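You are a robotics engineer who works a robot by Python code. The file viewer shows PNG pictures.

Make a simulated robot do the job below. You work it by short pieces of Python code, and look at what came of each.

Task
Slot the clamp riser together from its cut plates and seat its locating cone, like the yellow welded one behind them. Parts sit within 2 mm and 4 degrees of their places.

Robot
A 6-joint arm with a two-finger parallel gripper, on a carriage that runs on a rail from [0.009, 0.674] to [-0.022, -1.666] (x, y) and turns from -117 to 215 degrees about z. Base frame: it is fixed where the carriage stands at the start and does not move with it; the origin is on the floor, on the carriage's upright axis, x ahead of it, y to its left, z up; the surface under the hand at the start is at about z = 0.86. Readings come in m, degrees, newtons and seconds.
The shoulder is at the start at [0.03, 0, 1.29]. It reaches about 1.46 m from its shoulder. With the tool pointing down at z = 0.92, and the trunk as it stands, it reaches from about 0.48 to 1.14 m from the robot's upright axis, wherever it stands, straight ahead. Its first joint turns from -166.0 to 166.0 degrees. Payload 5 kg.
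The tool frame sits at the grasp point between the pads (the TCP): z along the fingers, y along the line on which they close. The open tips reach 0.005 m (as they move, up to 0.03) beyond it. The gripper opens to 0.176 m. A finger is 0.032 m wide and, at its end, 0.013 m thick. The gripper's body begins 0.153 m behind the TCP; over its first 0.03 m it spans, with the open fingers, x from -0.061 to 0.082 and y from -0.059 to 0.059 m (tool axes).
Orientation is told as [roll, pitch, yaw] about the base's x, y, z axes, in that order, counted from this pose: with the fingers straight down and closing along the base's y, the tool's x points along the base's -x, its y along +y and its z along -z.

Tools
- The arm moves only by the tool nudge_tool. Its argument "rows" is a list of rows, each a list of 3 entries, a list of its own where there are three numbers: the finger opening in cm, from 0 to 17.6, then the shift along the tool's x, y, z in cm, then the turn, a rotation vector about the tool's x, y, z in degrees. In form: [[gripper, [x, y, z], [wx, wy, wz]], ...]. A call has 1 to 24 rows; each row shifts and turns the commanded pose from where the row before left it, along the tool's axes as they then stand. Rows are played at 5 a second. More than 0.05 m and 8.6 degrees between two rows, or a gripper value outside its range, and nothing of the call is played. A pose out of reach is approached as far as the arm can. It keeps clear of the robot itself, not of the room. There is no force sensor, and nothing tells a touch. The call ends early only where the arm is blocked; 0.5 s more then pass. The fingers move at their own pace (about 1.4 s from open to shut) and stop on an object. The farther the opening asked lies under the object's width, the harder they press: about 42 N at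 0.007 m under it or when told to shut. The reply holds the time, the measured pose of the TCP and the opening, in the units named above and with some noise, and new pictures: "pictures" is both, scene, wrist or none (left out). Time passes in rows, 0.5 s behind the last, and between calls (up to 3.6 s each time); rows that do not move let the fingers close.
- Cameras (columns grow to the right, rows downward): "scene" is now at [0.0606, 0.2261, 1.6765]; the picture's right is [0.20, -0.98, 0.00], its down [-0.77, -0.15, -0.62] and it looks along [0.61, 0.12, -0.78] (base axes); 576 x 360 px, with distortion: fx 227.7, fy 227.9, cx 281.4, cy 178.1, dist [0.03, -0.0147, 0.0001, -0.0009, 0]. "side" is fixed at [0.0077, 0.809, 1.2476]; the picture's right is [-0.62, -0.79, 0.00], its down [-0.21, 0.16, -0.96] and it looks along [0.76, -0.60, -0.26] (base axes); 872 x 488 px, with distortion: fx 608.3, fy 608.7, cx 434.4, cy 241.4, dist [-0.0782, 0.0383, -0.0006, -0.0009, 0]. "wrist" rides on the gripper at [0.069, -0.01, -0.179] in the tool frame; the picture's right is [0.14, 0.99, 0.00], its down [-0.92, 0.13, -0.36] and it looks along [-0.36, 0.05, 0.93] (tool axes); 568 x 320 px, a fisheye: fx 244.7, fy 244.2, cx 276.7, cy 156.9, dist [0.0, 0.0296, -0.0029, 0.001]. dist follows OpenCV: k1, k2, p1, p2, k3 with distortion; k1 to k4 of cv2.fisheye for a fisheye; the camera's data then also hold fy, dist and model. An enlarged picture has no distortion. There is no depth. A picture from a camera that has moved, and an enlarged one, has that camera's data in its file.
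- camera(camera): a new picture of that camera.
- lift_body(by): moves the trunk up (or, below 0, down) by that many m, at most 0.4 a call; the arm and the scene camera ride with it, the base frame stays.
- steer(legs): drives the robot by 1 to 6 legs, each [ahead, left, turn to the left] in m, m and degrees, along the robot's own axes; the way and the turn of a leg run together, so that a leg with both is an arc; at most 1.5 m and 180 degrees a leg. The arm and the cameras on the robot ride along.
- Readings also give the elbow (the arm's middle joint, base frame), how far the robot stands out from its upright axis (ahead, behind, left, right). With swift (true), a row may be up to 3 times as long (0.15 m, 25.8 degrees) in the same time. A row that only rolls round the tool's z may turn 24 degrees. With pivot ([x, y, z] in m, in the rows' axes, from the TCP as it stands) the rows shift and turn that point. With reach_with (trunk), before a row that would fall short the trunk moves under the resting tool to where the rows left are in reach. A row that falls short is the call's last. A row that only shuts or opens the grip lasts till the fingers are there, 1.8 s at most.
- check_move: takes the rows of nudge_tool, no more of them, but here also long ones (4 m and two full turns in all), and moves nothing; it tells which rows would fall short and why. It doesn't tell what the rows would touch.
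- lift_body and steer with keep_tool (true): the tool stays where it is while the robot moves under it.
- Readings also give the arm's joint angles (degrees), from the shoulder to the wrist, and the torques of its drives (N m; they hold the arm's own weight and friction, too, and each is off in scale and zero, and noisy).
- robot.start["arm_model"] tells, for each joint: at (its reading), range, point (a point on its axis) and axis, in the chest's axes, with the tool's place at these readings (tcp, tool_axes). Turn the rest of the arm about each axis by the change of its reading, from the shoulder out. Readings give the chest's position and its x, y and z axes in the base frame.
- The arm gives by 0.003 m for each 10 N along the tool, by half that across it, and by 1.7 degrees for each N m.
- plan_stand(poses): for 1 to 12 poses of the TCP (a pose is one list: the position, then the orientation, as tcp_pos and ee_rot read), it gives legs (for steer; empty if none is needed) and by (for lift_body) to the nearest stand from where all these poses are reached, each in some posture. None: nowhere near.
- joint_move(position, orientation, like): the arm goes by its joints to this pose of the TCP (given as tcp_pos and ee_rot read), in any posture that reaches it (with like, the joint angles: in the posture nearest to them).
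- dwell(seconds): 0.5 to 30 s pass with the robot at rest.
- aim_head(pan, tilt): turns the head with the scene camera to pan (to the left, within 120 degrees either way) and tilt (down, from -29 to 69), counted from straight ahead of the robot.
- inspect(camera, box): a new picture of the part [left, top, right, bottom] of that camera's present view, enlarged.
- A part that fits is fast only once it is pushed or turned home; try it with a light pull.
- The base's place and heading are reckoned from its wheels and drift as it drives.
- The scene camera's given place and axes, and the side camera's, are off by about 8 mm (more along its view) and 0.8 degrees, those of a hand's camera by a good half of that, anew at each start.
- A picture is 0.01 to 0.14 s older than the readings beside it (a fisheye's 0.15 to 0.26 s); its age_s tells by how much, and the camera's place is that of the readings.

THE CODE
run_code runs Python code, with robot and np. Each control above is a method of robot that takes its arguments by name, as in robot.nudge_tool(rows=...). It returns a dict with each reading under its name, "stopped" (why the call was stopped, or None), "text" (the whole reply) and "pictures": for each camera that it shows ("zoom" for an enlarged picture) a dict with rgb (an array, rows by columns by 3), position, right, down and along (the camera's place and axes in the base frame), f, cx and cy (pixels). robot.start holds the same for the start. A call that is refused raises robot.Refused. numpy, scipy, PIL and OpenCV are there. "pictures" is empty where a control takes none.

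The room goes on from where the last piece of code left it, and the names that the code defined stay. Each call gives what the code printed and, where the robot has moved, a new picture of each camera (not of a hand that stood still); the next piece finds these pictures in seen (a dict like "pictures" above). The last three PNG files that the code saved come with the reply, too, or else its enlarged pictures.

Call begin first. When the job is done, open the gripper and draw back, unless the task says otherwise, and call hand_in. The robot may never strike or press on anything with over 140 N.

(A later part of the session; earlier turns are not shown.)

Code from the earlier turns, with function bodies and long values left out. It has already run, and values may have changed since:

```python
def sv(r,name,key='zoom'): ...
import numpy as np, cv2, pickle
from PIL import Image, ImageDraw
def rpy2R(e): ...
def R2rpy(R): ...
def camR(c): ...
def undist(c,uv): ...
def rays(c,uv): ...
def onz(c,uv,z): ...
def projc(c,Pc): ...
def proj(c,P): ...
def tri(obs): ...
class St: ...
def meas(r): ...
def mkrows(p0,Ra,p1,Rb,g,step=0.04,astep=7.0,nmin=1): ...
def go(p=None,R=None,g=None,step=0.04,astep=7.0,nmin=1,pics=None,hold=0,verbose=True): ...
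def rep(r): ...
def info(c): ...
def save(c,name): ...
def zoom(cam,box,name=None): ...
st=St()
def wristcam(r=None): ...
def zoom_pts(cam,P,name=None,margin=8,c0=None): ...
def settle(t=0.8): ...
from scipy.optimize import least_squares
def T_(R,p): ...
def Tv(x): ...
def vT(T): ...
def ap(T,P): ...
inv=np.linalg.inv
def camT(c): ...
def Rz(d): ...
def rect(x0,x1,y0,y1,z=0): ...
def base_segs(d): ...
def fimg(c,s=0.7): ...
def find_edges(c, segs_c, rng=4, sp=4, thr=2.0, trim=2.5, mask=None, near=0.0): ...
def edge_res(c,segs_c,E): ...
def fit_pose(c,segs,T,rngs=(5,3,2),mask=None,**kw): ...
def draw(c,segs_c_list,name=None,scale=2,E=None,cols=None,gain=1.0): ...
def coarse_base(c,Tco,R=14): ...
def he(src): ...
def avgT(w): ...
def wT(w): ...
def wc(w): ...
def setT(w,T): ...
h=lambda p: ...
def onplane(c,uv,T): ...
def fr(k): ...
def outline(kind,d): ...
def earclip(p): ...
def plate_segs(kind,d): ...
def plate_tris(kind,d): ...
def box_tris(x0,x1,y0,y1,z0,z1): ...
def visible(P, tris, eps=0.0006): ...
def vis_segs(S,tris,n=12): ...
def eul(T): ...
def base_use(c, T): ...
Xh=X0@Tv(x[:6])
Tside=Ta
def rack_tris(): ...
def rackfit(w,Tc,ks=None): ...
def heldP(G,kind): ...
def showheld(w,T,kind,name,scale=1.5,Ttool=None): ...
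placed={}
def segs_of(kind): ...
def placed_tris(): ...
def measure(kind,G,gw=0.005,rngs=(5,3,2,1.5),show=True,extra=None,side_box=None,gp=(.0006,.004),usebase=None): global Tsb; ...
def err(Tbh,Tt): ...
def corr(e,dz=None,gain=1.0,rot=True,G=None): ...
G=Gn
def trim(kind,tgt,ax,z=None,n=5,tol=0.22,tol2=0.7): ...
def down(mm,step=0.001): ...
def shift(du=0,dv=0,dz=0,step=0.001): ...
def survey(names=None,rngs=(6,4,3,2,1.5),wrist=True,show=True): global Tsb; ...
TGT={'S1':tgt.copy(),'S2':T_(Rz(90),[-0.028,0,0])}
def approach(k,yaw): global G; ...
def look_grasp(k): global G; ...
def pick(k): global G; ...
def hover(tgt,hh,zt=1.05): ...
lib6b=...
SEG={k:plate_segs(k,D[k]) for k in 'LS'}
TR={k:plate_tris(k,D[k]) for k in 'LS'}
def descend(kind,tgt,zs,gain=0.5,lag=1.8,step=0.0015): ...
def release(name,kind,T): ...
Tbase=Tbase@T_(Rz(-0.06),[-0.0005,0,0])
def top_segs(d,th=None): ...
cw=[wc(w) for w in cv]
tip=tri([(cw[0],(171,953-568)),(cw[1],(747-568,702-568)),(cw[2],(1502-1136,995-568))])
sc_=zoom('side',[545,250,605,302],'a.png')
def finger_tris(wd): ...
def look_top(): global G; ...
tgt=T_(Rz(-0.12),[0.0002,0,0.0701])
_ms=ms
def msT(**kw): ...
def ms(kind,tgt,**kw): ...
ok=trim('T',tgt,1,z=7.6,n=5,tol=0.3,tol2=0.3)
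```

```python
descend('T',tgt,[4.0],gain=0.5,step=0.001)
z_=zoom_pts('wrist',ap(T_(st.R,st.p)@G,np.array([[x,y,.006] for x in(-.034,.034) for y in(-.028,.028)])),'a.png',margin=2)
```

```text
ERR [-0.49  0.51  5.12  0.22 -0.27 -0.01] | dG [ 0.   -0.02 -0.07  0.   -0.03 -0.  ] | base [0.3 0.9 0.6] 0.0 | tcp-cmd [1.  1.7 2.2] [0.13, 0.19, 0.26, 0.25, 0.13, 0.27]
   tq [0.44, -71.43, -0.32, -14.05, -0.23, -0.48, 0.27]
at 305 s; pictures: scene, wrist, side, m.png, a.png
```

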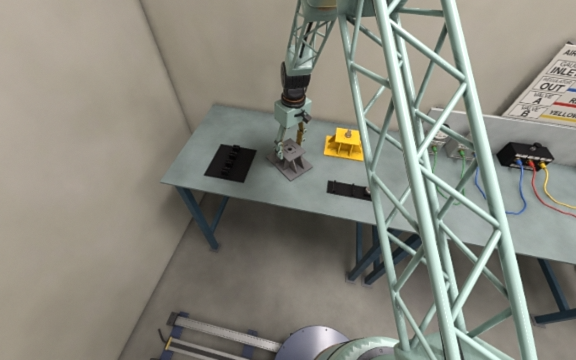

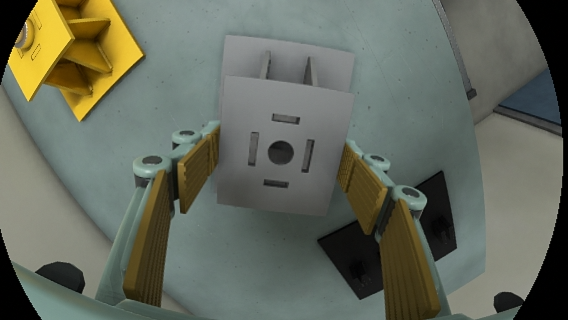

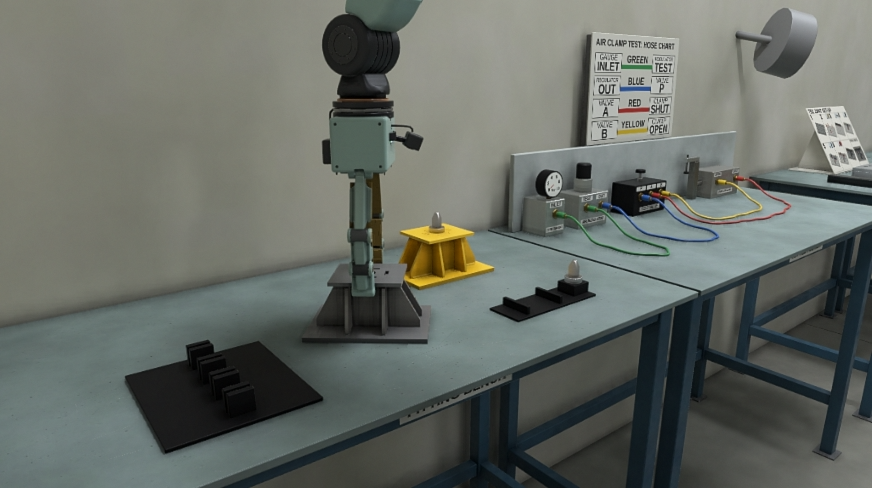

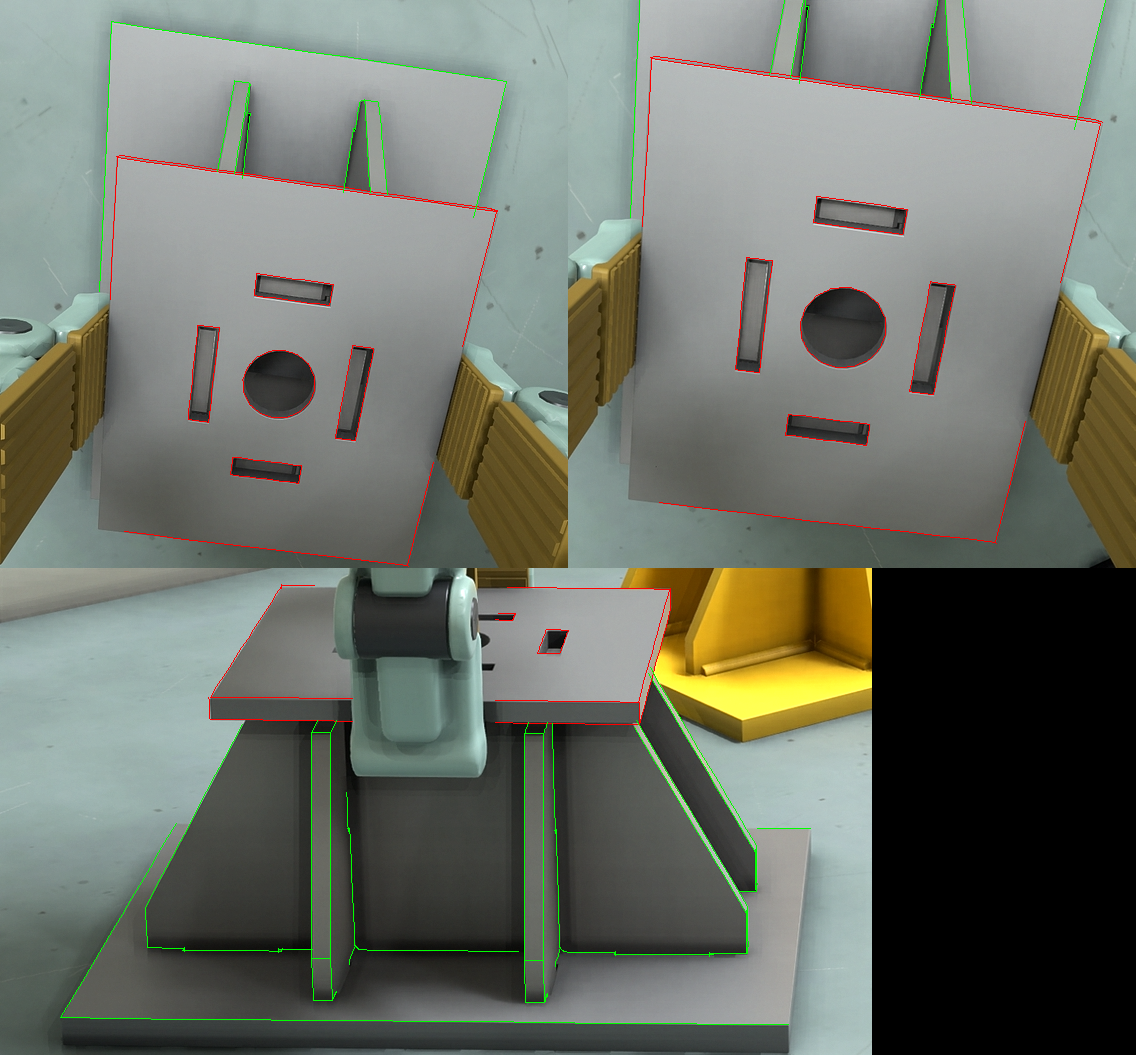

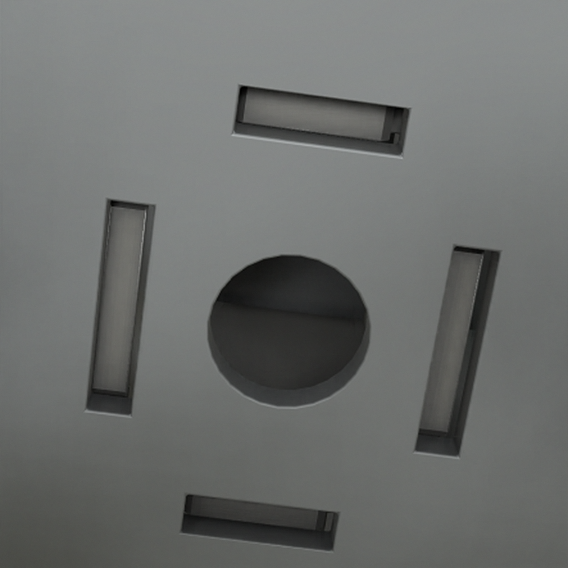

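```python
descend('T',tgt,[2.6],gain=0.7,step=0.001)
z_=zoom_pts('wrist',ap(T_(st.R,st.p)@G,np.array([[x,y,.006] for x in(-.034,.034) for y in(-.028,.028)])),'a.png',margin=2)
```

```text
ERR [-0.12 -0.49  2.26  0.25 -0.2   0.01] | dG [-0.02  0.03  0.   -0.   -0.02  0.01] | base [ 0.1  0.3 -0.1] 0.02 | tcp-cmd [1.5 0.1 1.1] [0.12, 0.19, 0.2, 0.21, 0.13, 0.32]
   tq [1.84, -73.54, -0.72, -16.16, -0.45, -1.15, 0.12]
at 306 s; pictures: scene, wrist, side, m.png, a.png
```

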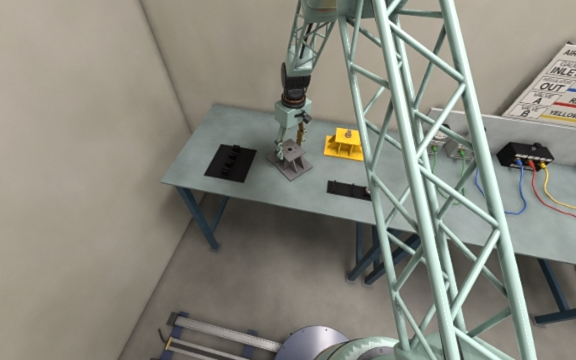

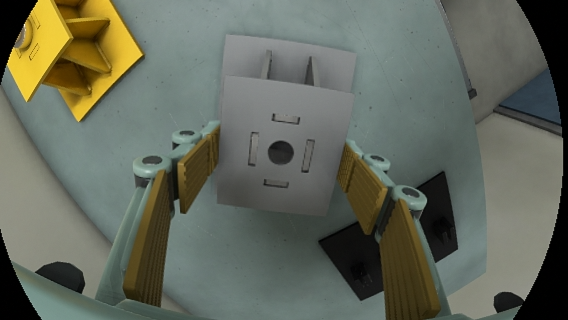

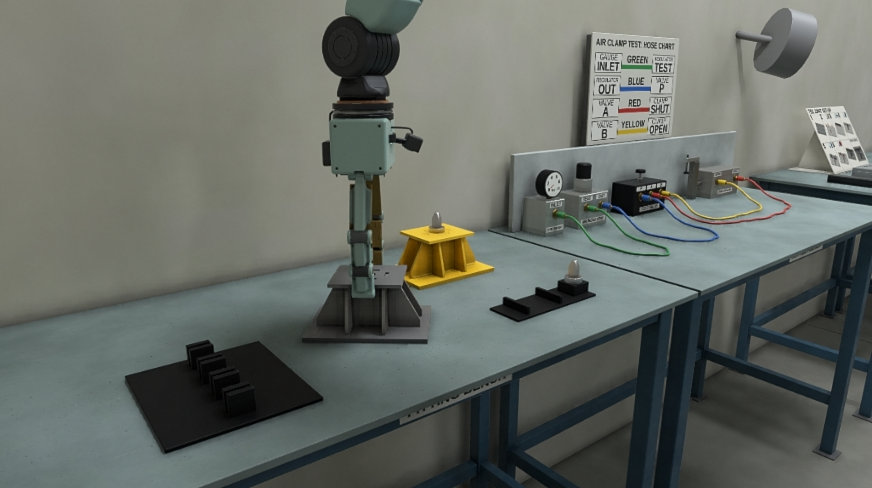

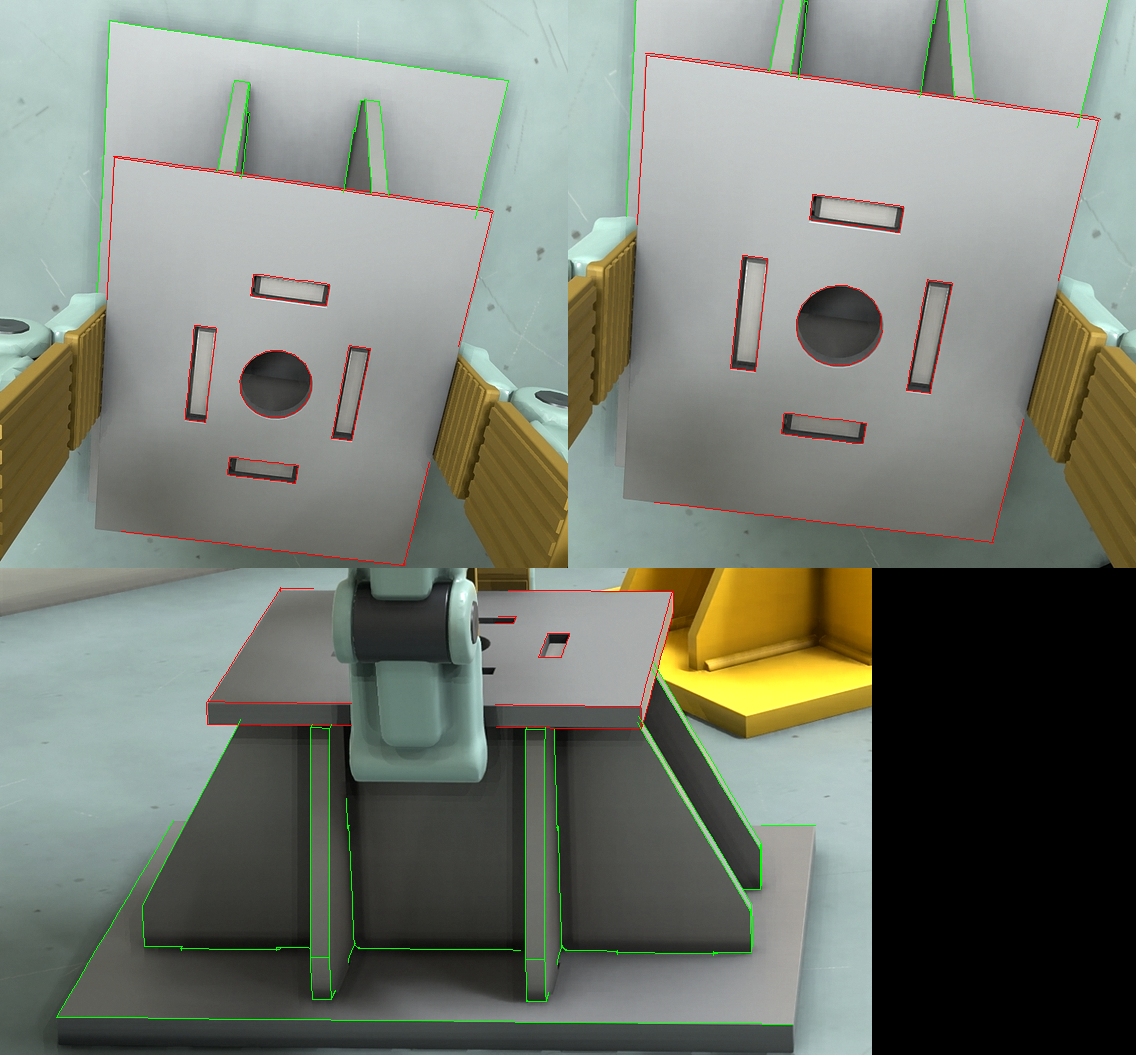

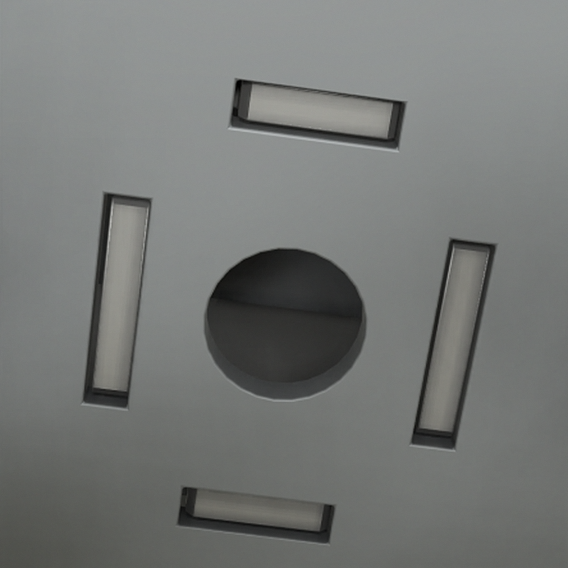

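```python
shift(0.05,0.3,-3.2); e=ms('T',tgt,show=False); print(st.r['joint torques'])
if e[2]<0.7:
    go(g=10.4,hold=3,verbose=False); go(g=11.8,hold=2,verbose=False)
    go(st.p+[0,0,0.04],step=0.008,verbose=False); 
    placed['T']=('T',T_(Rz(-0.1),[0.0001,0,0.0701]))
    go([Tbase[0,3]+.01,Tbase[1,3]+.01,1.02],g=15,hold=3,verbose=False); settle()
    survey(names=['T'])
    z_=zoom_pts('wrist',ap(Tbase,np.array([[x,y,.076] for x in(-.034,.034) for y in(-.028,.028)])),'a.png',margin=2)
```

```text
ERR [ 0.09  0.15  0.18  0.   -0.39  0.01] | dG [-0.03  0.01  0.07  0.01 -0.04  0.01] | base [0.6 0.  0.2] 0.01 | tcp-cmd [1.1 0.  2.8] [0.19, 0.19, 0.25, 0.18, 0.13, 0.27]
[-0.33, -68.68, -1.13, -14.02, -0.24, -0.88, -0.01]
T [ 0.53  0.64  0.35  0.1  -0.06 -0.6 ]
base moved (side) [ 0.07 -0.52 -0.08  0.01 -0.02  0.04] (wrist) [-0.17 -0.41 -0.05  0.12  0.04 -0.1 ]
at 313 s; pictures: scene, wrist, side, m.png, a.png
```

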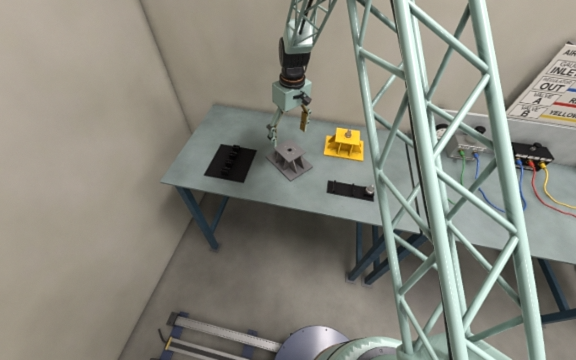

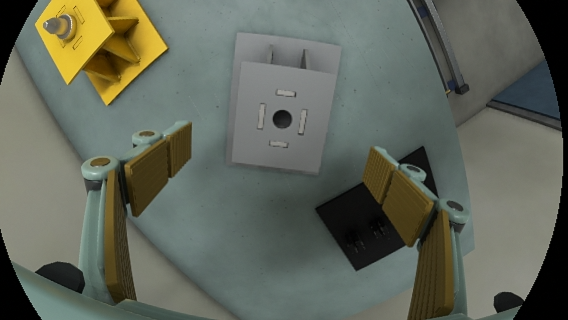

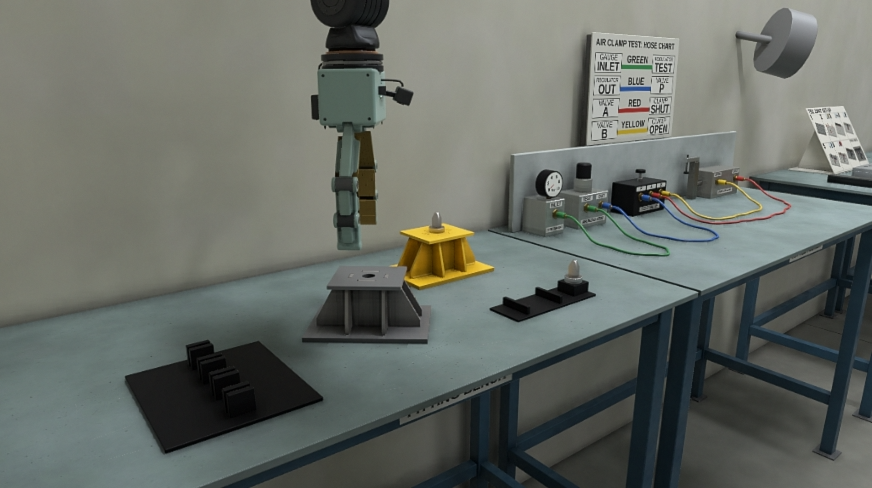

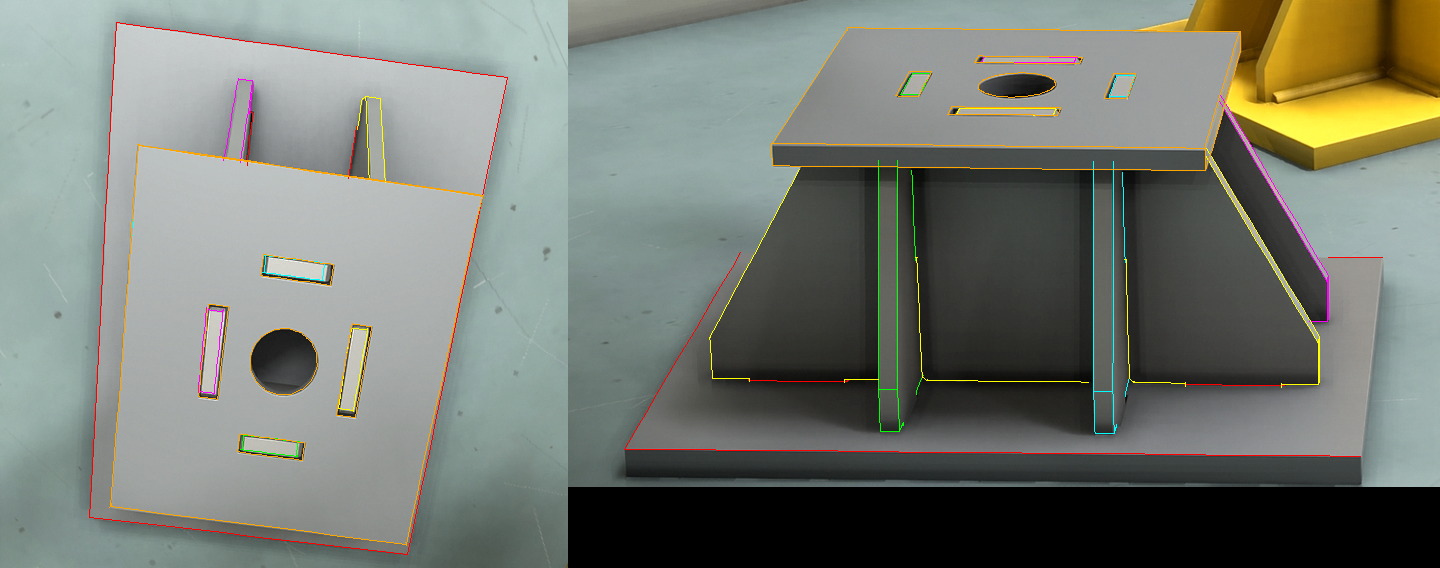

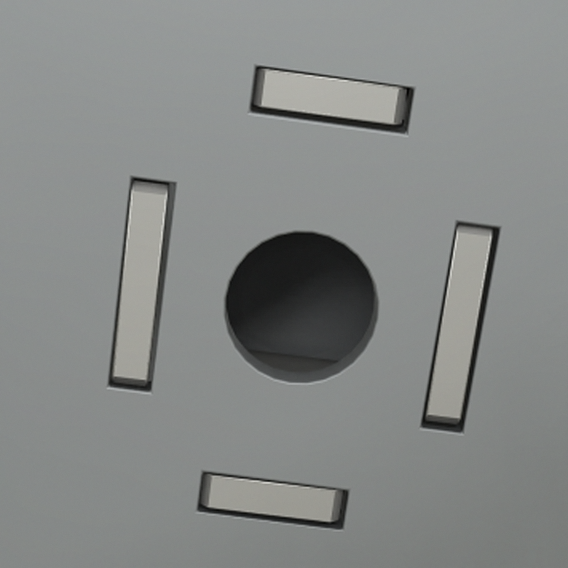

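```python
Tsb=st.sv['Ts'].copy()
scc=setT(sc_,Tside)
print(proj(scc,tip))
dv=tip-Tside[:3,3]; az=np.degrees(np.arctan2(dv[1],dv[0]))
Tp=T_(Rz(az-90),tip)
print(onplane(scc,[(429,97),(407,97),(452,97),(373,158),(477,163),(370,238),(474,242),(337,243),(503,248),(335,285),(501,291)],Tp).round(1))
```

```text
[[425.1513 104.2995]]
[[  0.6   0.    1.5]
 [ -3.5   0.    1.2]
 [  5.    0.    1.8]
 [ -9.3   0.  -11.6]
 [ 10.5   0.  -11.2]
 [ -9.    0.  -28. ]
 [ 10.8  -0.  -27.3]
 [-15.2   0.  -29.5]
 [ 16.4   0.  -28.2]
 [-15.2  -0.  -38.2]
 [ 16.5   0.  -37. ]]
at 313 s; pictures: none, as the robot has not moved
```

```python
CP=dict(stem=0.012,ch=0.002)
def cone_prof(): return [(0.008,-CP['stem']),(0.010,-CP['stem']+CP['ch']),(0.010,0),(0.016,0),(0.016,0.0095),(0.010,0.0095),(0.010,0.027),(0.0045,0.0395)]
def cone_tris(n=20):
    P=[(0,-CP['stem'])]+[(r*0.985,z) for r,z in cone_prof()]+[(0,0.0395)]; A=np.linspace(0,2*np.pi,n+1); T=[]
    for (r0,z0),(r1,z1) in zip(P[:-1],P[1:]):
        for a,b in zip(A[:-1],A[1:]):
            q=[[r0*np.cos(a),r0*np.sin(a),z0],[r0*np.cos(b),r0*np.sin(b),z0],[r1*np.cos(b),r1*np.sin(b),z1],[r1*np.cos(a),r1*np.sin(a),z1]]
            T+=[[q[0],q[1],q[2]],[q[0],q[2],q[3]]]
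    return np.array(T)
def cone_segs(o):
    P=cone_prof(); S=[]; az=np.arctan2(o[1],o[0]); d=np.hypot(o[0],o[1])
    for (r0,z0),(r1,z1) in zip(P[:-1],P[1:]):
        if abs(z1-z0)<1e-6: continue
        k=(r1-r0)/(z1-z0); c=(r0+k*(o[2]-z0))/d
        if abs(c)>=1: continue
        for s_ in(-1,1):
            a=az+s_*np.arccos(c); S.append([[r0*np.cos(a),r0*np.sin(a),z0],[r1*np.cos(a),r1*np.sin(a),z1]])
    for (r,z),n in((P[0],12),(P[3],20),(P[4],20),(P[7],8)):
        A=np.linspace(0,2*np.pi,n+1); rr=r/np.cos(np.pi/n)**0.6; Q=np.c_[rr*np.cos(A),rr*np.sin(A),0*A+z]; S+=[[Q[i],Q[i+1]] for i in range(n)]
    return np.array(S)
TR['C']=cone_tris(); SEG['C']=cone_segs(np.array([1,0,0.]))
Pc=T_(np.eye(3),tip-[0,0,0.0395]); print(Pc[:3,3])
ims=[draw(c_,[vis_segs(ap(inv(camT(c_))@Pc,cone_segs((inv(Pc)@camT(c_))[:3,3])),ap(inv(camT(c_))@Pc,TR['C']))],scale=1) for c_ in cw]
W=Image.new('RGB',(568*3,568)); [W.paste(im,(568*i,0)) for i,im in enumerate(ims)]; W.save('a.png')
go([0.75,0.2,1.04],[0,0,10],g=4.0,verbose=False)
go([tip[0],tip[1],1.02],[0,0,-40],verbose=False)
go([tip[0],tip[1],0.97],step=0.02,verbose=False); rep(settle())
w=zoom_pts('wrist',ap(Pc,TR['C'].reshape(-1,3)),margin=14); Ti=inv(wT(w))@Pc
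draw(w,[vis_segs(ap(Ti,cone_segs(inv(Ti)[:3,3])),ap(Ti,TR['C']))],'b.png',scale=1)
```

```text
[ 0.688  -0.0409  0.8836]
t 318.4 tcp [ 0.686  -0.0392  0.9704] err mm [-2.   1.7  0.4] rot [-0.1, 0.1, -40.3] rerr [-0.01  0.14 -0.3 ] w 0.0396
at 318 s; pictures: scene, wrist, side, a.png, b.png
```

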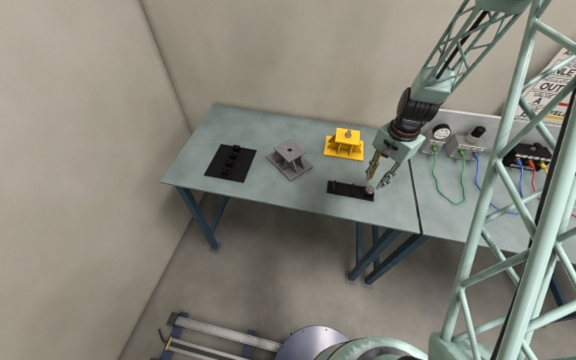

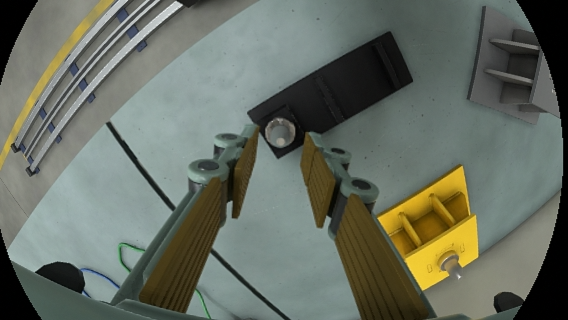

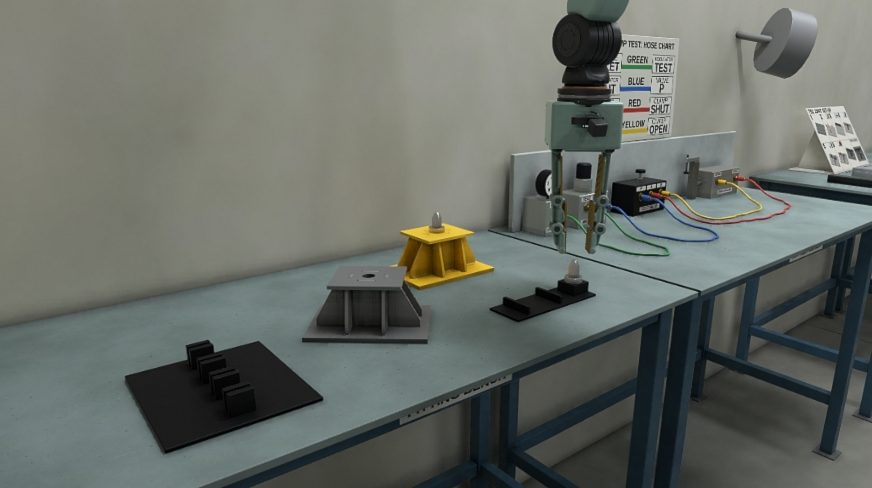

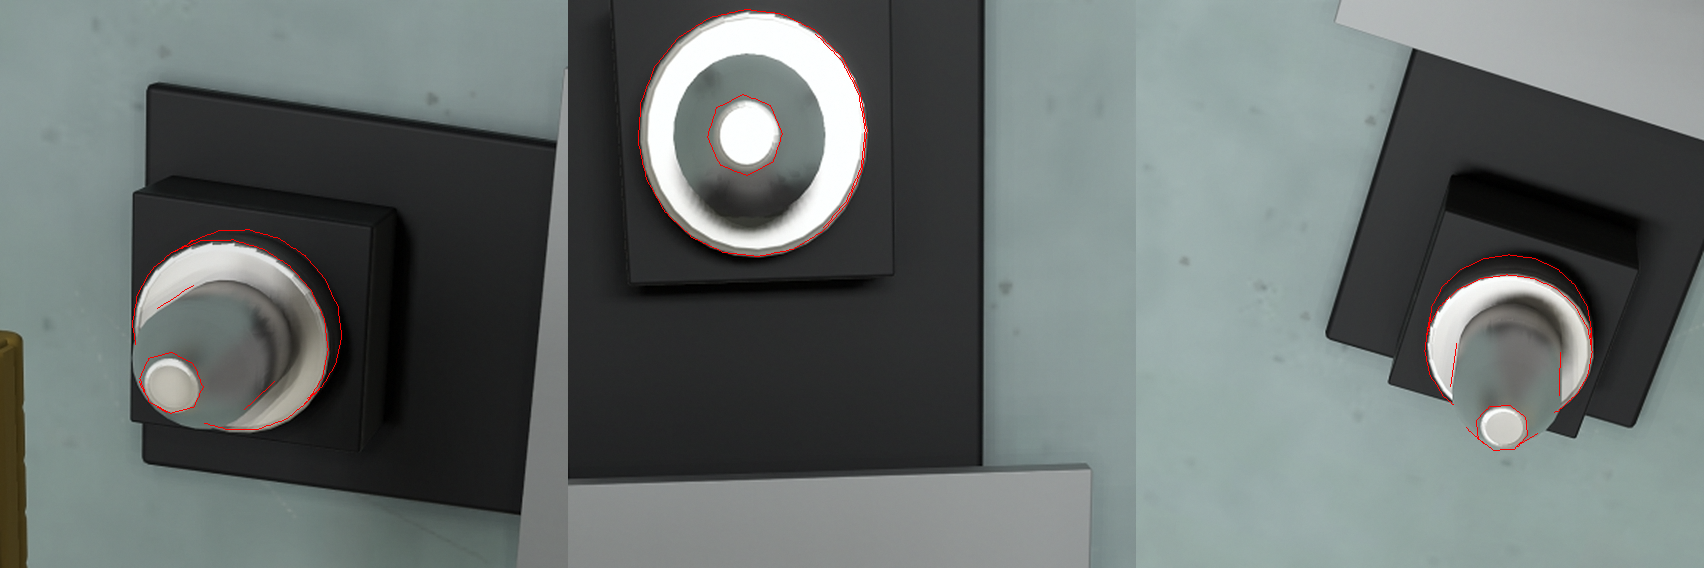

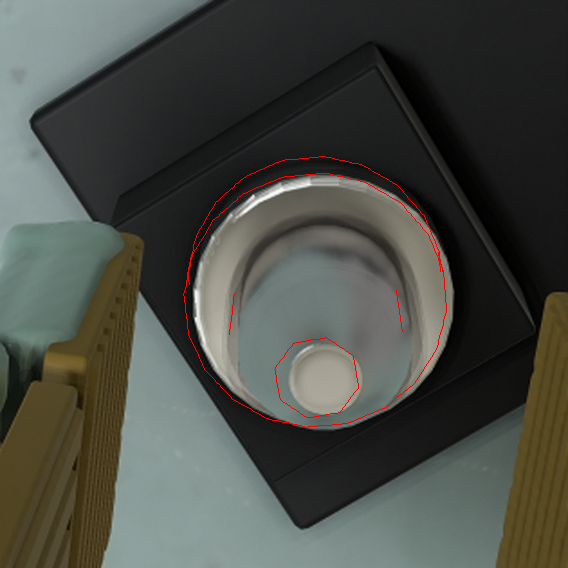

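```python
def cone_prof(): return [(0.008,-CP['stem']),(0.010,-CP['stem']+CP['ch']),(0.010,0),(0.016,0),(0.016,0.0093),(0.010,0.0093),(0.010,0.027),(0.004,0.0395)]
TR['C']=cone_tris()
def look_cone(Pc):
    global G
    w=zoom_pts('wrist',ap(Pc,TR['C'].reshape(-1,3)),margin=14); Ti=inv(wT(w))@Pc
    ft=ap(inv(Xh),finger_tris(st.r['gripper_width']))
    for rg in(12,8,4,3):
        S=cone_segs(inv(Ti)[:3,3]); S=S[(S[:,:,2].min(1)>0.005)]; tr=np.concatenate([ap(Ti,TR['C']),ft])
        E=find_edges(w,ap(Ti,S),rng=rg,mask=lambda P,uv:visible(P,tr),near=.5)
        s=least_squares(lambda x:np.r_[edge_res(w,ap(Ti@T_(np.eye(3),x),S),E),x[2]/0.0002],np.zeros(3),loss='cauchy',f_scale=1,x_scale=.001); Ti=Ti@T_(np.eye(3),s.x)
    draw(w,[vis_segs(ap(Ti,S),tr)],'fit.png',scale=1)
    G=Xh@Ti; print('G',G[:3,3]*1000,'world',(wT(w)@Ti)[:3,3])
go([tip[0]+0.0003,tip[1]-0.0005,0.9245],g=3.4,step=0.008,verbose=False); rep(settle()); look_cone(Pc)
z_=zoom('side',[535,230,615,302],'b.png')
```

```text
t 320.8 tcp [ 0.6854 -0.0402  0.9247] err mm [-2.9  1.2  0.2] rot [0.0, 0.2, -40.4] rerr [ 0.13  0.15 -0.4 ] w 0.0338
G [-2.0509  0.9996 39.7548] world [ 0.6879 -0.0404  0.885 ]
at 321 s; pictures: scene, wrist, side, fit.png, b.png
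```

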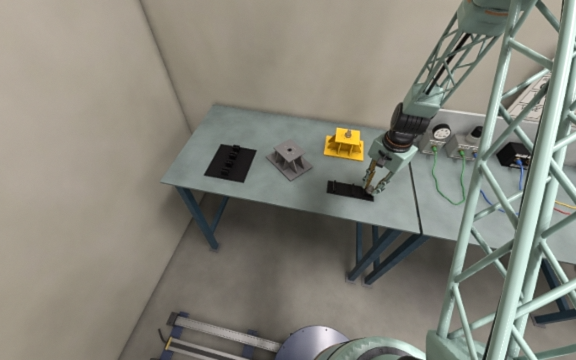

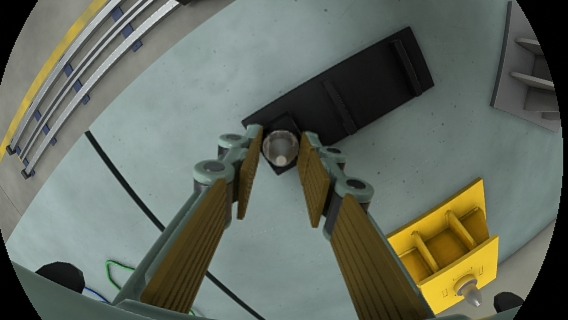

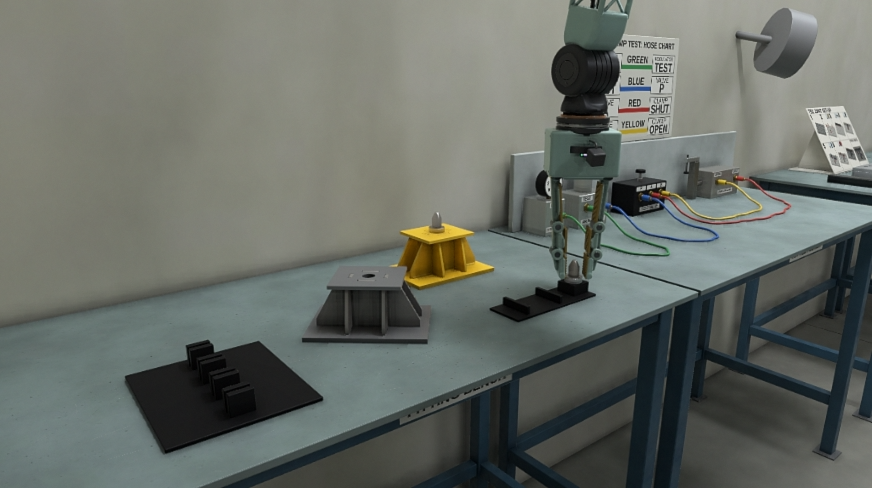

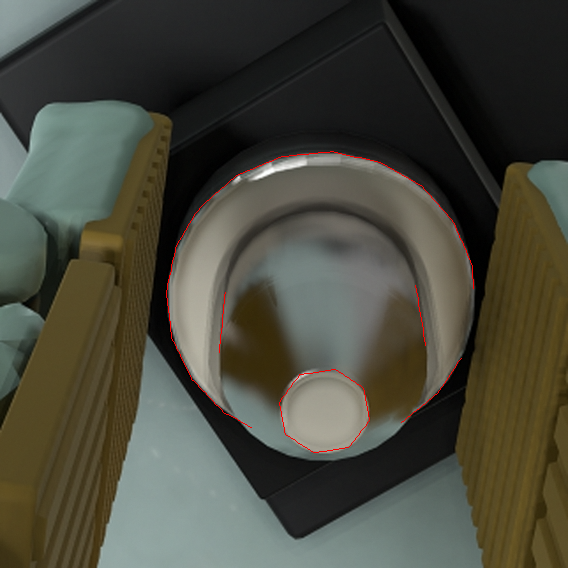

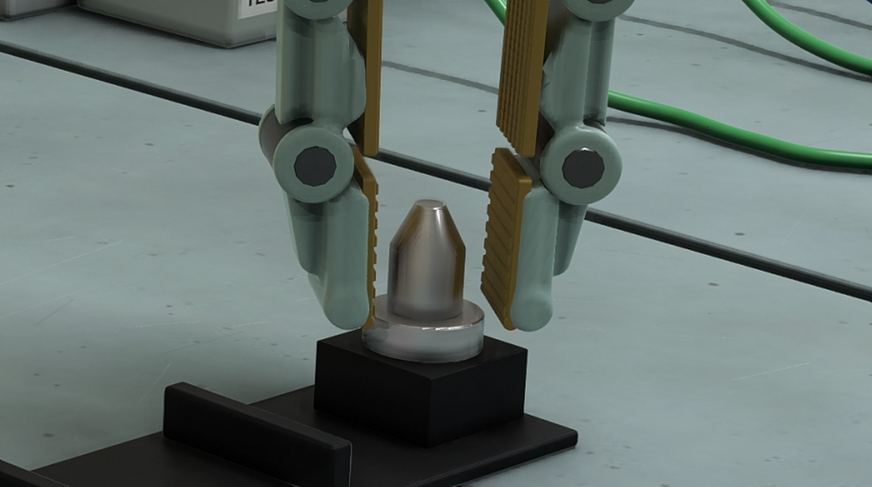

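```python
Pc=T_(np.eye(3),[0.688,-0.0405,0.8845])
for i in range(4):
    d=np.array([G[0,3],G[1,3],G[2,3]-0.0415])
    if abs(d[0])<0.0012 and abs(d[1])<0.0006 and abs(d[2])<0.001: break
    go(st.p+st.R@d*0.7,step=0.001,verbose=False); settle(0.5); look_cone(Pc)
for g_ in(2.6,2.2,1.8): go(g=g_,hold=1,verbose=False)
go(g=1.1,hold=3); look_cone(Pc)
go(st.p+[0,0,0.008],step=0.002); go(st.p+[0,0,0.02],step=0.004); go(st.p+[0,0,0.03],step=0.01); settle(0.5)
look_cone(T_(st.R,st.p)@G)
z_=zoom('side',[535,205,615,285],'b.png')
```

```text
G [ 0.2919 -0.1104 40.8022] world [ 0.6884 -0.04    0.8859]
t 325.2 tcp [ 0.6885 -0.0402  0.9265] err mm [-1.3  1.6  0.8] rot [0.1, 0.2, -40.4] rerr [ 0.21  0.09 -0.4 ] w 0.0198
G [ 0.3359  0.3585 41.5415] world [ 0.6885 -0.0396  0.8856]
t 326.3 tcp [ 0.6886 -0.0397  0.9333] err mm [-1.2  2.1 -0.4] rot [-0.1, 0.1, -40.2] rerr [-0.01  0.14 -0.2 ] w 0.0198
t 327.8 tcp [ 0.688  -0.0417  0.9546] err mm [-1.8  0.1  0.9] rot [0.1, 0.1, -40.4] rerr [ 0.14  0.01 -0.4 ] w 0.0198
t 328.8 tcp [ 0.6908 -0.0408  0.9861] err mm [1.  1.  2.4] rot [0.1, 0.1, -40.4] rerr [ 0.14  0.01 -0.4 ] w 0.0198
G [-0.4134  0.4678 43.3833] world [ 0.6909 -0.0408  0.9417]
at 329 s; pictures: scene, wrist, side, fit.png, b.png
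```

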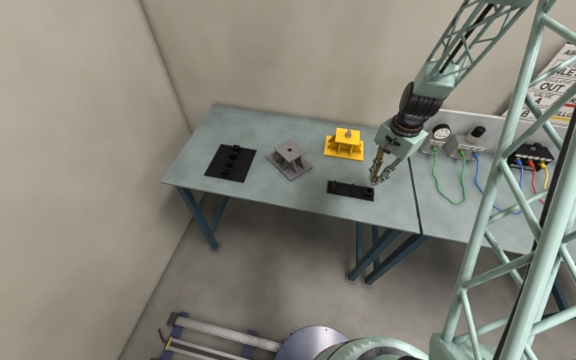

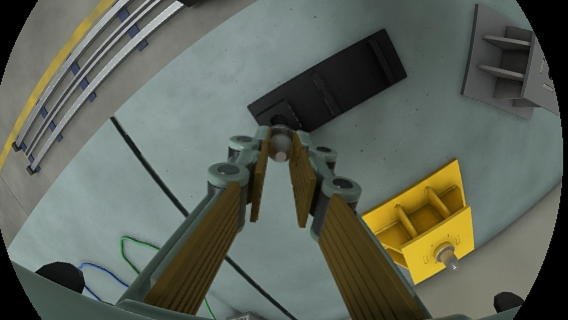

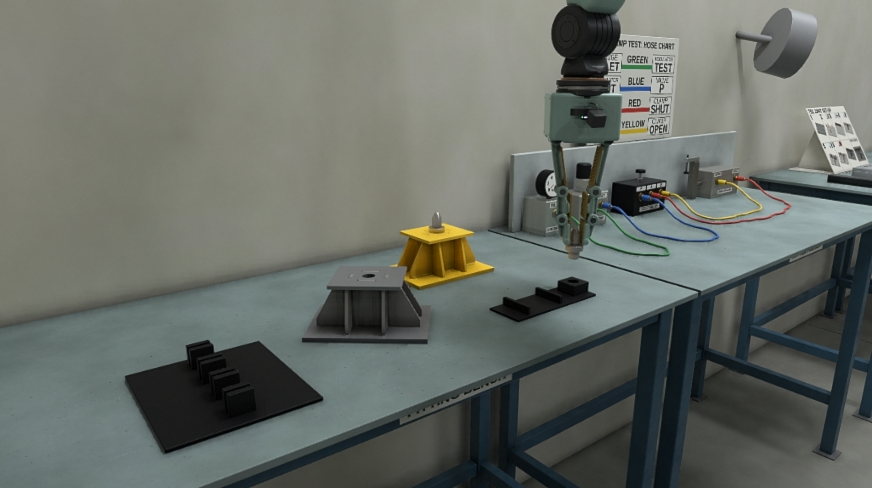

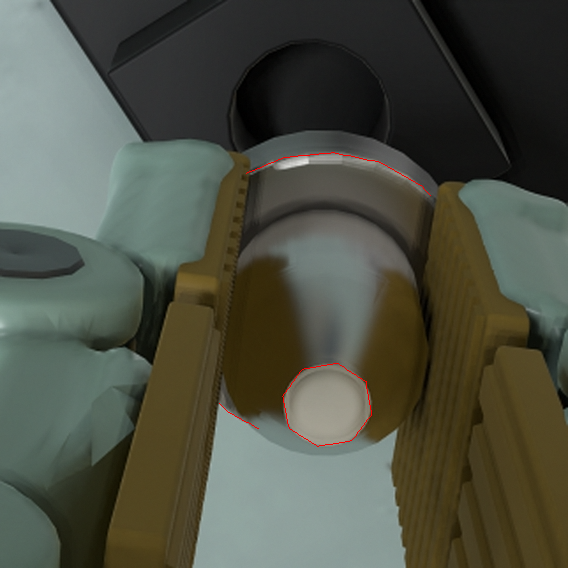

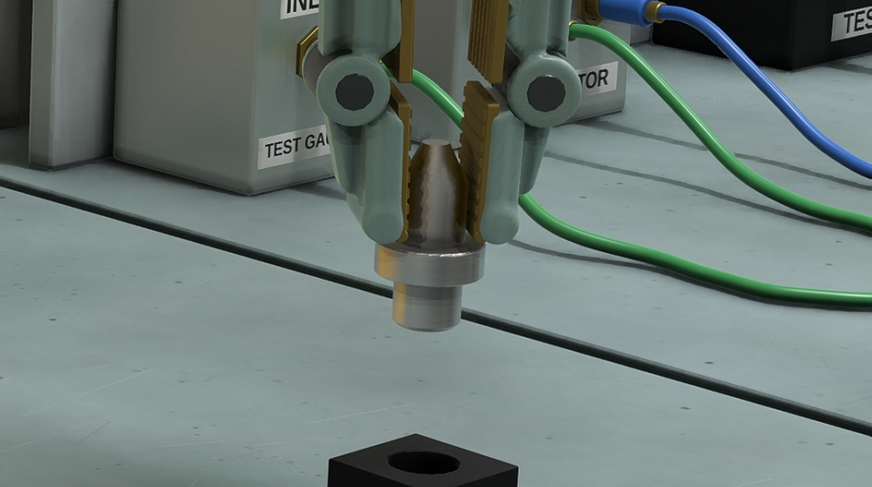

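```python
G=T_(np.diag([1.,-1,-1]),[0.0001,0.0003,0.042])
zc=setT(z_,Tside); Pn=T_(st.R,st.p)@G; dv=Pn[:3,3]-Tside[:3,3]
print(onplane(zc,[(375,245),(485,248),(375,277),(484,279),(393,290),(462,292),(393,318),(461,320),(398,324),(456,326),(436,142)],T_(Rz(np.degrees(np.arctan2(dv[1],dv[0]))-90),Pn[:3,3])).round(1))
CP.update(stem=0.015,ch=0.0012)
def cone_prof(): return [(0.010-CP['ch'],-CP['stem']),(0.010,-CP['stem']+CP['ch']),(0.010,0),(0.016,0),(0.016,0.0093),(0.010,0.0093),(0.010,0.027),(0.004,0.0395)]
TR['C']=cone_tris(); SEG['C']=cone_segs(np.array([1,0,0.]))
srcC=lib6b.split('def err(')[0].split('def measure(')[1]
srcC='def measureC('+srcC
srcC=srcC.replace("Eh=find_edges(c,ap(Tch,SEG[kind])","c['hs']=cone_segs(inv(Tch)[:3,3]); Eh=find_edges(c,ap(Tch,c['hs'])").replace("ap(Tcb@inv(A)@B,SEG[kind])","ap(Tcb@inv(A)@B,c['hs'])").replace("ap(Tcb@Tbh,SEG[kind])","ap(Tcb@Tbh,c['hs'])")
srcC=srcC.replace("rng=min(rg,3) if c is not s1 else rg","rng=rg").replace("s1=zoom_pts('side',np.r_[bp,hp],margin=4,c0=c0)","s1=zoom_pts('side',np.r_[ap(Tbase@placed['T'][1],SEG['T'].reshape(-1,3)),hp,ap(Tbase,[[0,0,.04]])],margin=8,c0=c0)")
exec(srcC)
hole=placed['T'][1][:3,3]+[0,0,0.006]; print(hole)
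tgt=T_(Rz(90),hole); TGT['C']=T_(Rz(90),[0,0,0.076])
def msC(**kw):
    global G
    Tbh,Tbw,Gn=measureC('C',G,gw=0.0198,**kw); e=err(Tbh,tgt); mp,_=meas(st.r)
    stem=(ap(Tbh,[0,0,-CP['stem']])-hole)*1000
    print('ERR',e.round(2),'stem',stem.round(2),'| dG',(vT(inv(G)@Gn)*[1e3,1e3,1e3,57.3,57.3,57.3]).round(2),'| tcp-cmd',((mp-st.p)*1000).round(1),[q[1] for q in st.last['q']])
    G=G@Tv(0.5*vT(inv(G)@Gn)); e[:2]=stem[:2]; st.e=e
    return e
go([st.p[0],st.p[1],1.04],step=0.02,verbose=False)
hover(tgt,0.030,zt=1.04)
e=msC(rngs=(7,6,4,2,2)); e=msC()
```

```text
[[-16.1   0.    9.7]
 [ 15.8   0.   10.8]
 [-15.5   0.   -0.1]
 [ 16.1   0.    1.2]
 [-10.1  -0.   -3.8]
 [ 10.    0.   -3.2]
 [ -9.6   0.  -12.5]
 [ 10.2   0.  -11.8]
 [ -8.1   0.  -14.3]
 [  8.8   0.  -13.8]
 [ -0.1  -0.   42.3]]
[0.0005 0.0006 0.0763]
[0.7969 0.3263 1.0147] [  0.0906   0.2426 -39.8701]
t 334.9 tcp [0.7965 0.3285 1.0155] err mm [-0.4  2.2  0.8] rot [0.2, 0.2, -40.4] rerr [ 0.06 -0.1  -0.53] w 0.0198
ERR [ 1.17  1.67 30.07 -0.35  0.19 -0.48] stem [ 1.12  1.58 15.07] | dG [-0.05  0.09 -0.62  0.27  0.24 -0.01] | tcp-cmd [-0.4  2.2  0.8] [0.24, 0.22, 0.98, 0.53, 0.24, 0.43]
ERR [ 1.18  1.7  30.08 -0.37  0.24 -0.5 ] stem [ 1.12  1.6  15.08] | dG [-0.05  0.06 -0.25  0.17  0.14 -0.03] | tcp-cmd [-0.4  2.2  0.8] [0.22, 0.24, 0.96, 0.35, 0.18, 0.29]
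at 335 s; pictures: scene, wrist, side, m.png
```

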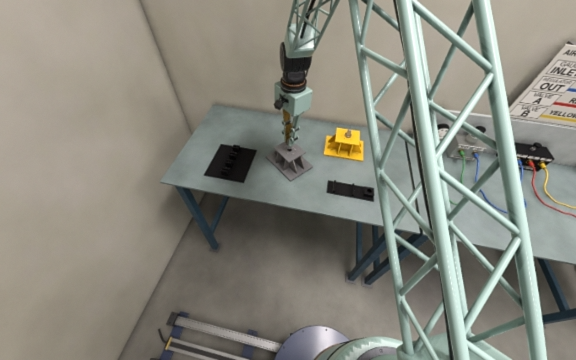

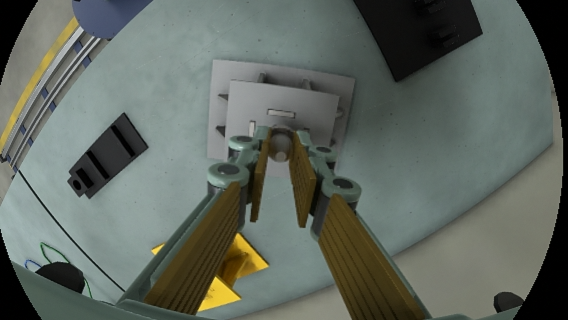

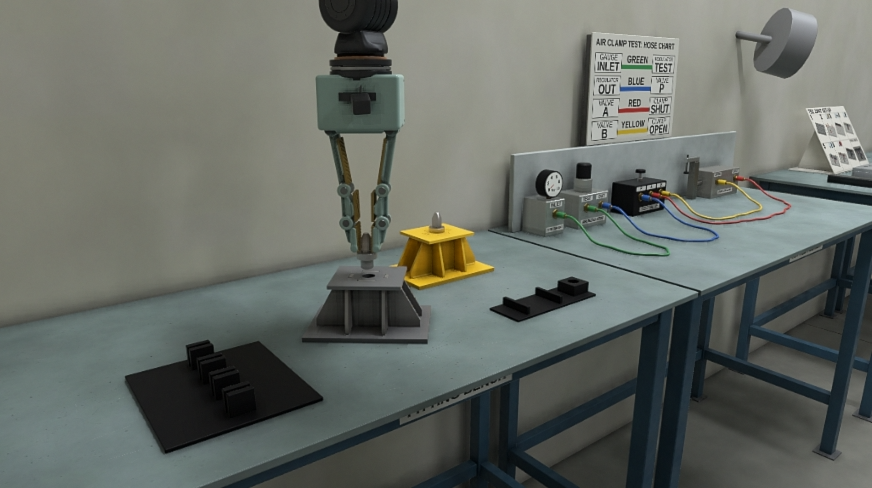

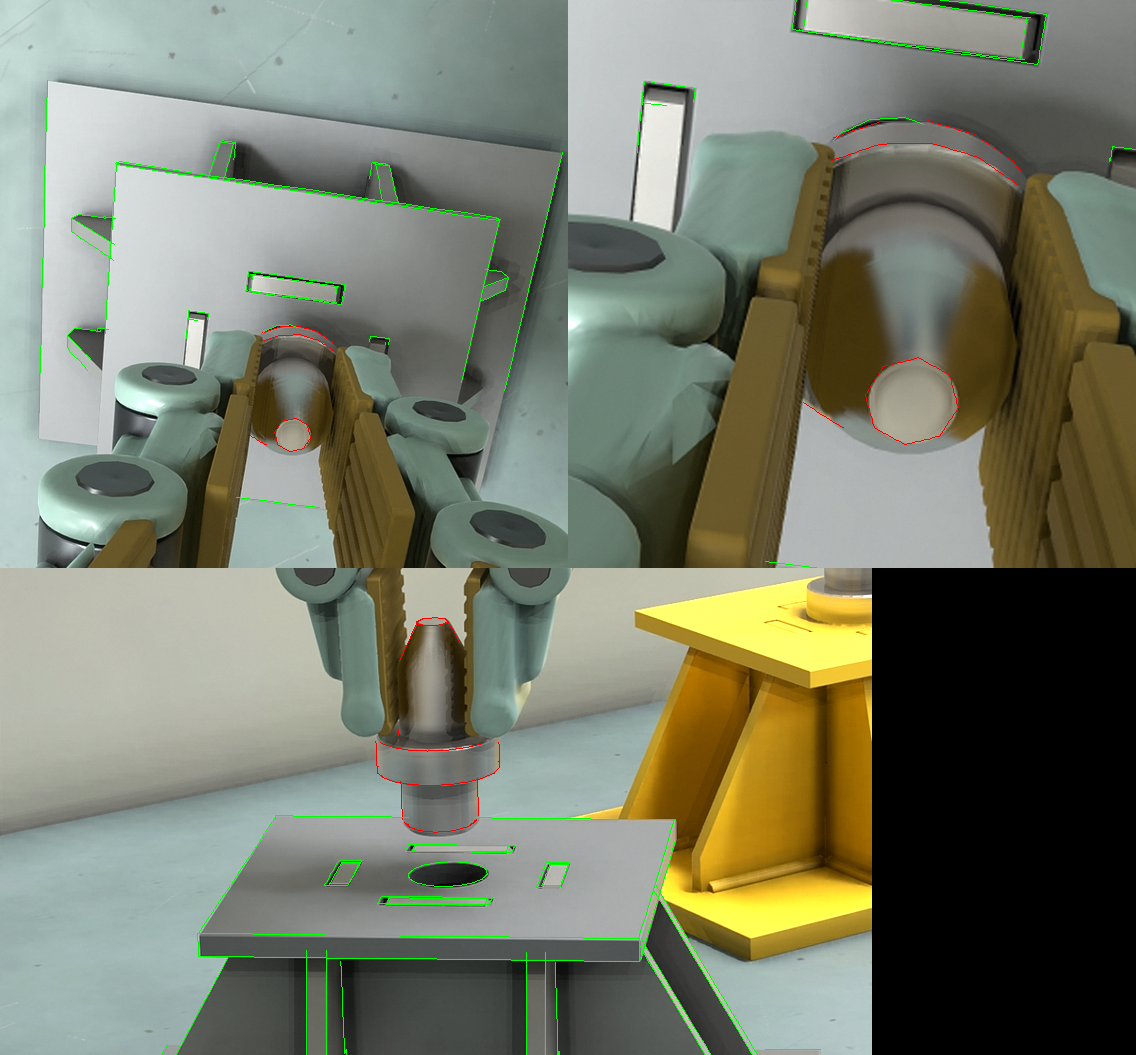

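```python
CP.update(stem=0.016,ch=0.0015); TR['C']=cone_tris(); SEG['C']=cone_segs(np.array([1,0,0.]))
def ms(kind,tgt,**kw):
    if kind=='C': return msC(**kw)
    if kind=='T': kw.setdefault('gw',0.0993)
    return _ms(kind,tgt,**kw)
descend('C',tgt,[22,18.3],gain=0.6)
ok=trim('C',tgt,0,z=17.8,n=5,tol=0.4,tol2=0.4); print(ok)
```

```text
ERR [ 0.61 -0.55 23.34 -0.39  0.3  -0.47] stem [ 0.53 -0.66  7.34] | dG [ 0.1   0.06  0.23  0.11  0.08 -0.01] | tcp-cmd [0.2 1.8 3. ] [0.21, 0.21, 0.61, 0.34, 0.17, 0.28]
   tq [-0.07, -68.39, 0.67, -16.39, -0.32, -0.88, -0.09]
ERR [-0.91 -0.83 18.   -0.48  0.25 -0.53] stem [-0.99 -0.96  2.  ] | dG [ 0.01 -0.02  0.04  0.02  0.15 -0.03] | tcp-cmd [ 0.8 -0.3  1.6] [0.2, 0.19, 0.57, 0.33, 0.19, 0.3]
   tq [0.58, -65.43, 0.02, -14.07, -0.53, -0.85, 0.02]
ERR [ 0.53 -0.64 17.39 -0.41  0.31 -0.55] stem [ 0.44 -0.76  1.39] | dG [ 0.01  0.06  0.1   0.06  0.02 -0.02] | tcp-cmd [ 2.6 -0.9  1.5] [0.22, 0.21, 0.69, 0.37, 0.19, 0.3]
ERR [-0.23 -0.57 18.54 -0.49  0.26 -0.6 ] stem [-0.31 -0.7   2.55] | dG [ 0.05  0.01  0.29 -0.03  0.08 -0.02] | tcp-cmd [ 1.4 -0.3  2.3] [0.32, 0.21, 0.75, 0.34, 0.19, 0.33]
ERR [ 0.24  0.85 18.35 -0.5   0.26 -0.59] stem [0.17 0.71 2.35] | dG [-0.    0.01 -0.11  0.02  0.03 -0.03] | tcp-cmd [-1.1  1.2  2.6] [0.2, 0.16, 0.65, 0.33, 0.19, 0.28]
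ERR [ 0.25  0.75 17.82 -0.52  0.29 -0.6 ] stem [0.17 0.61 1.82] | dG [-0.01  0.01  0.04  0.01  0.04 -0.03] | tcp-cmd [1.3 1.3 1.3] [0.22, 0.2, 0.67, 0.33, 0.17, 0.28]
ERR [-1.13  0.71 17.93 -0.55  0.36 -0.52] stem [-1.24  0.56  1.94] | dG [0.13 0.06 0.44 0.04 0.03 0.  ] | tcp-cmd [-0.5  1.1  3. ] [0.2, 0.14, 0.51, 0.35, 0.17, 0.19]
False
at 343 s; pictures: scene, wrist, side, m.png
```

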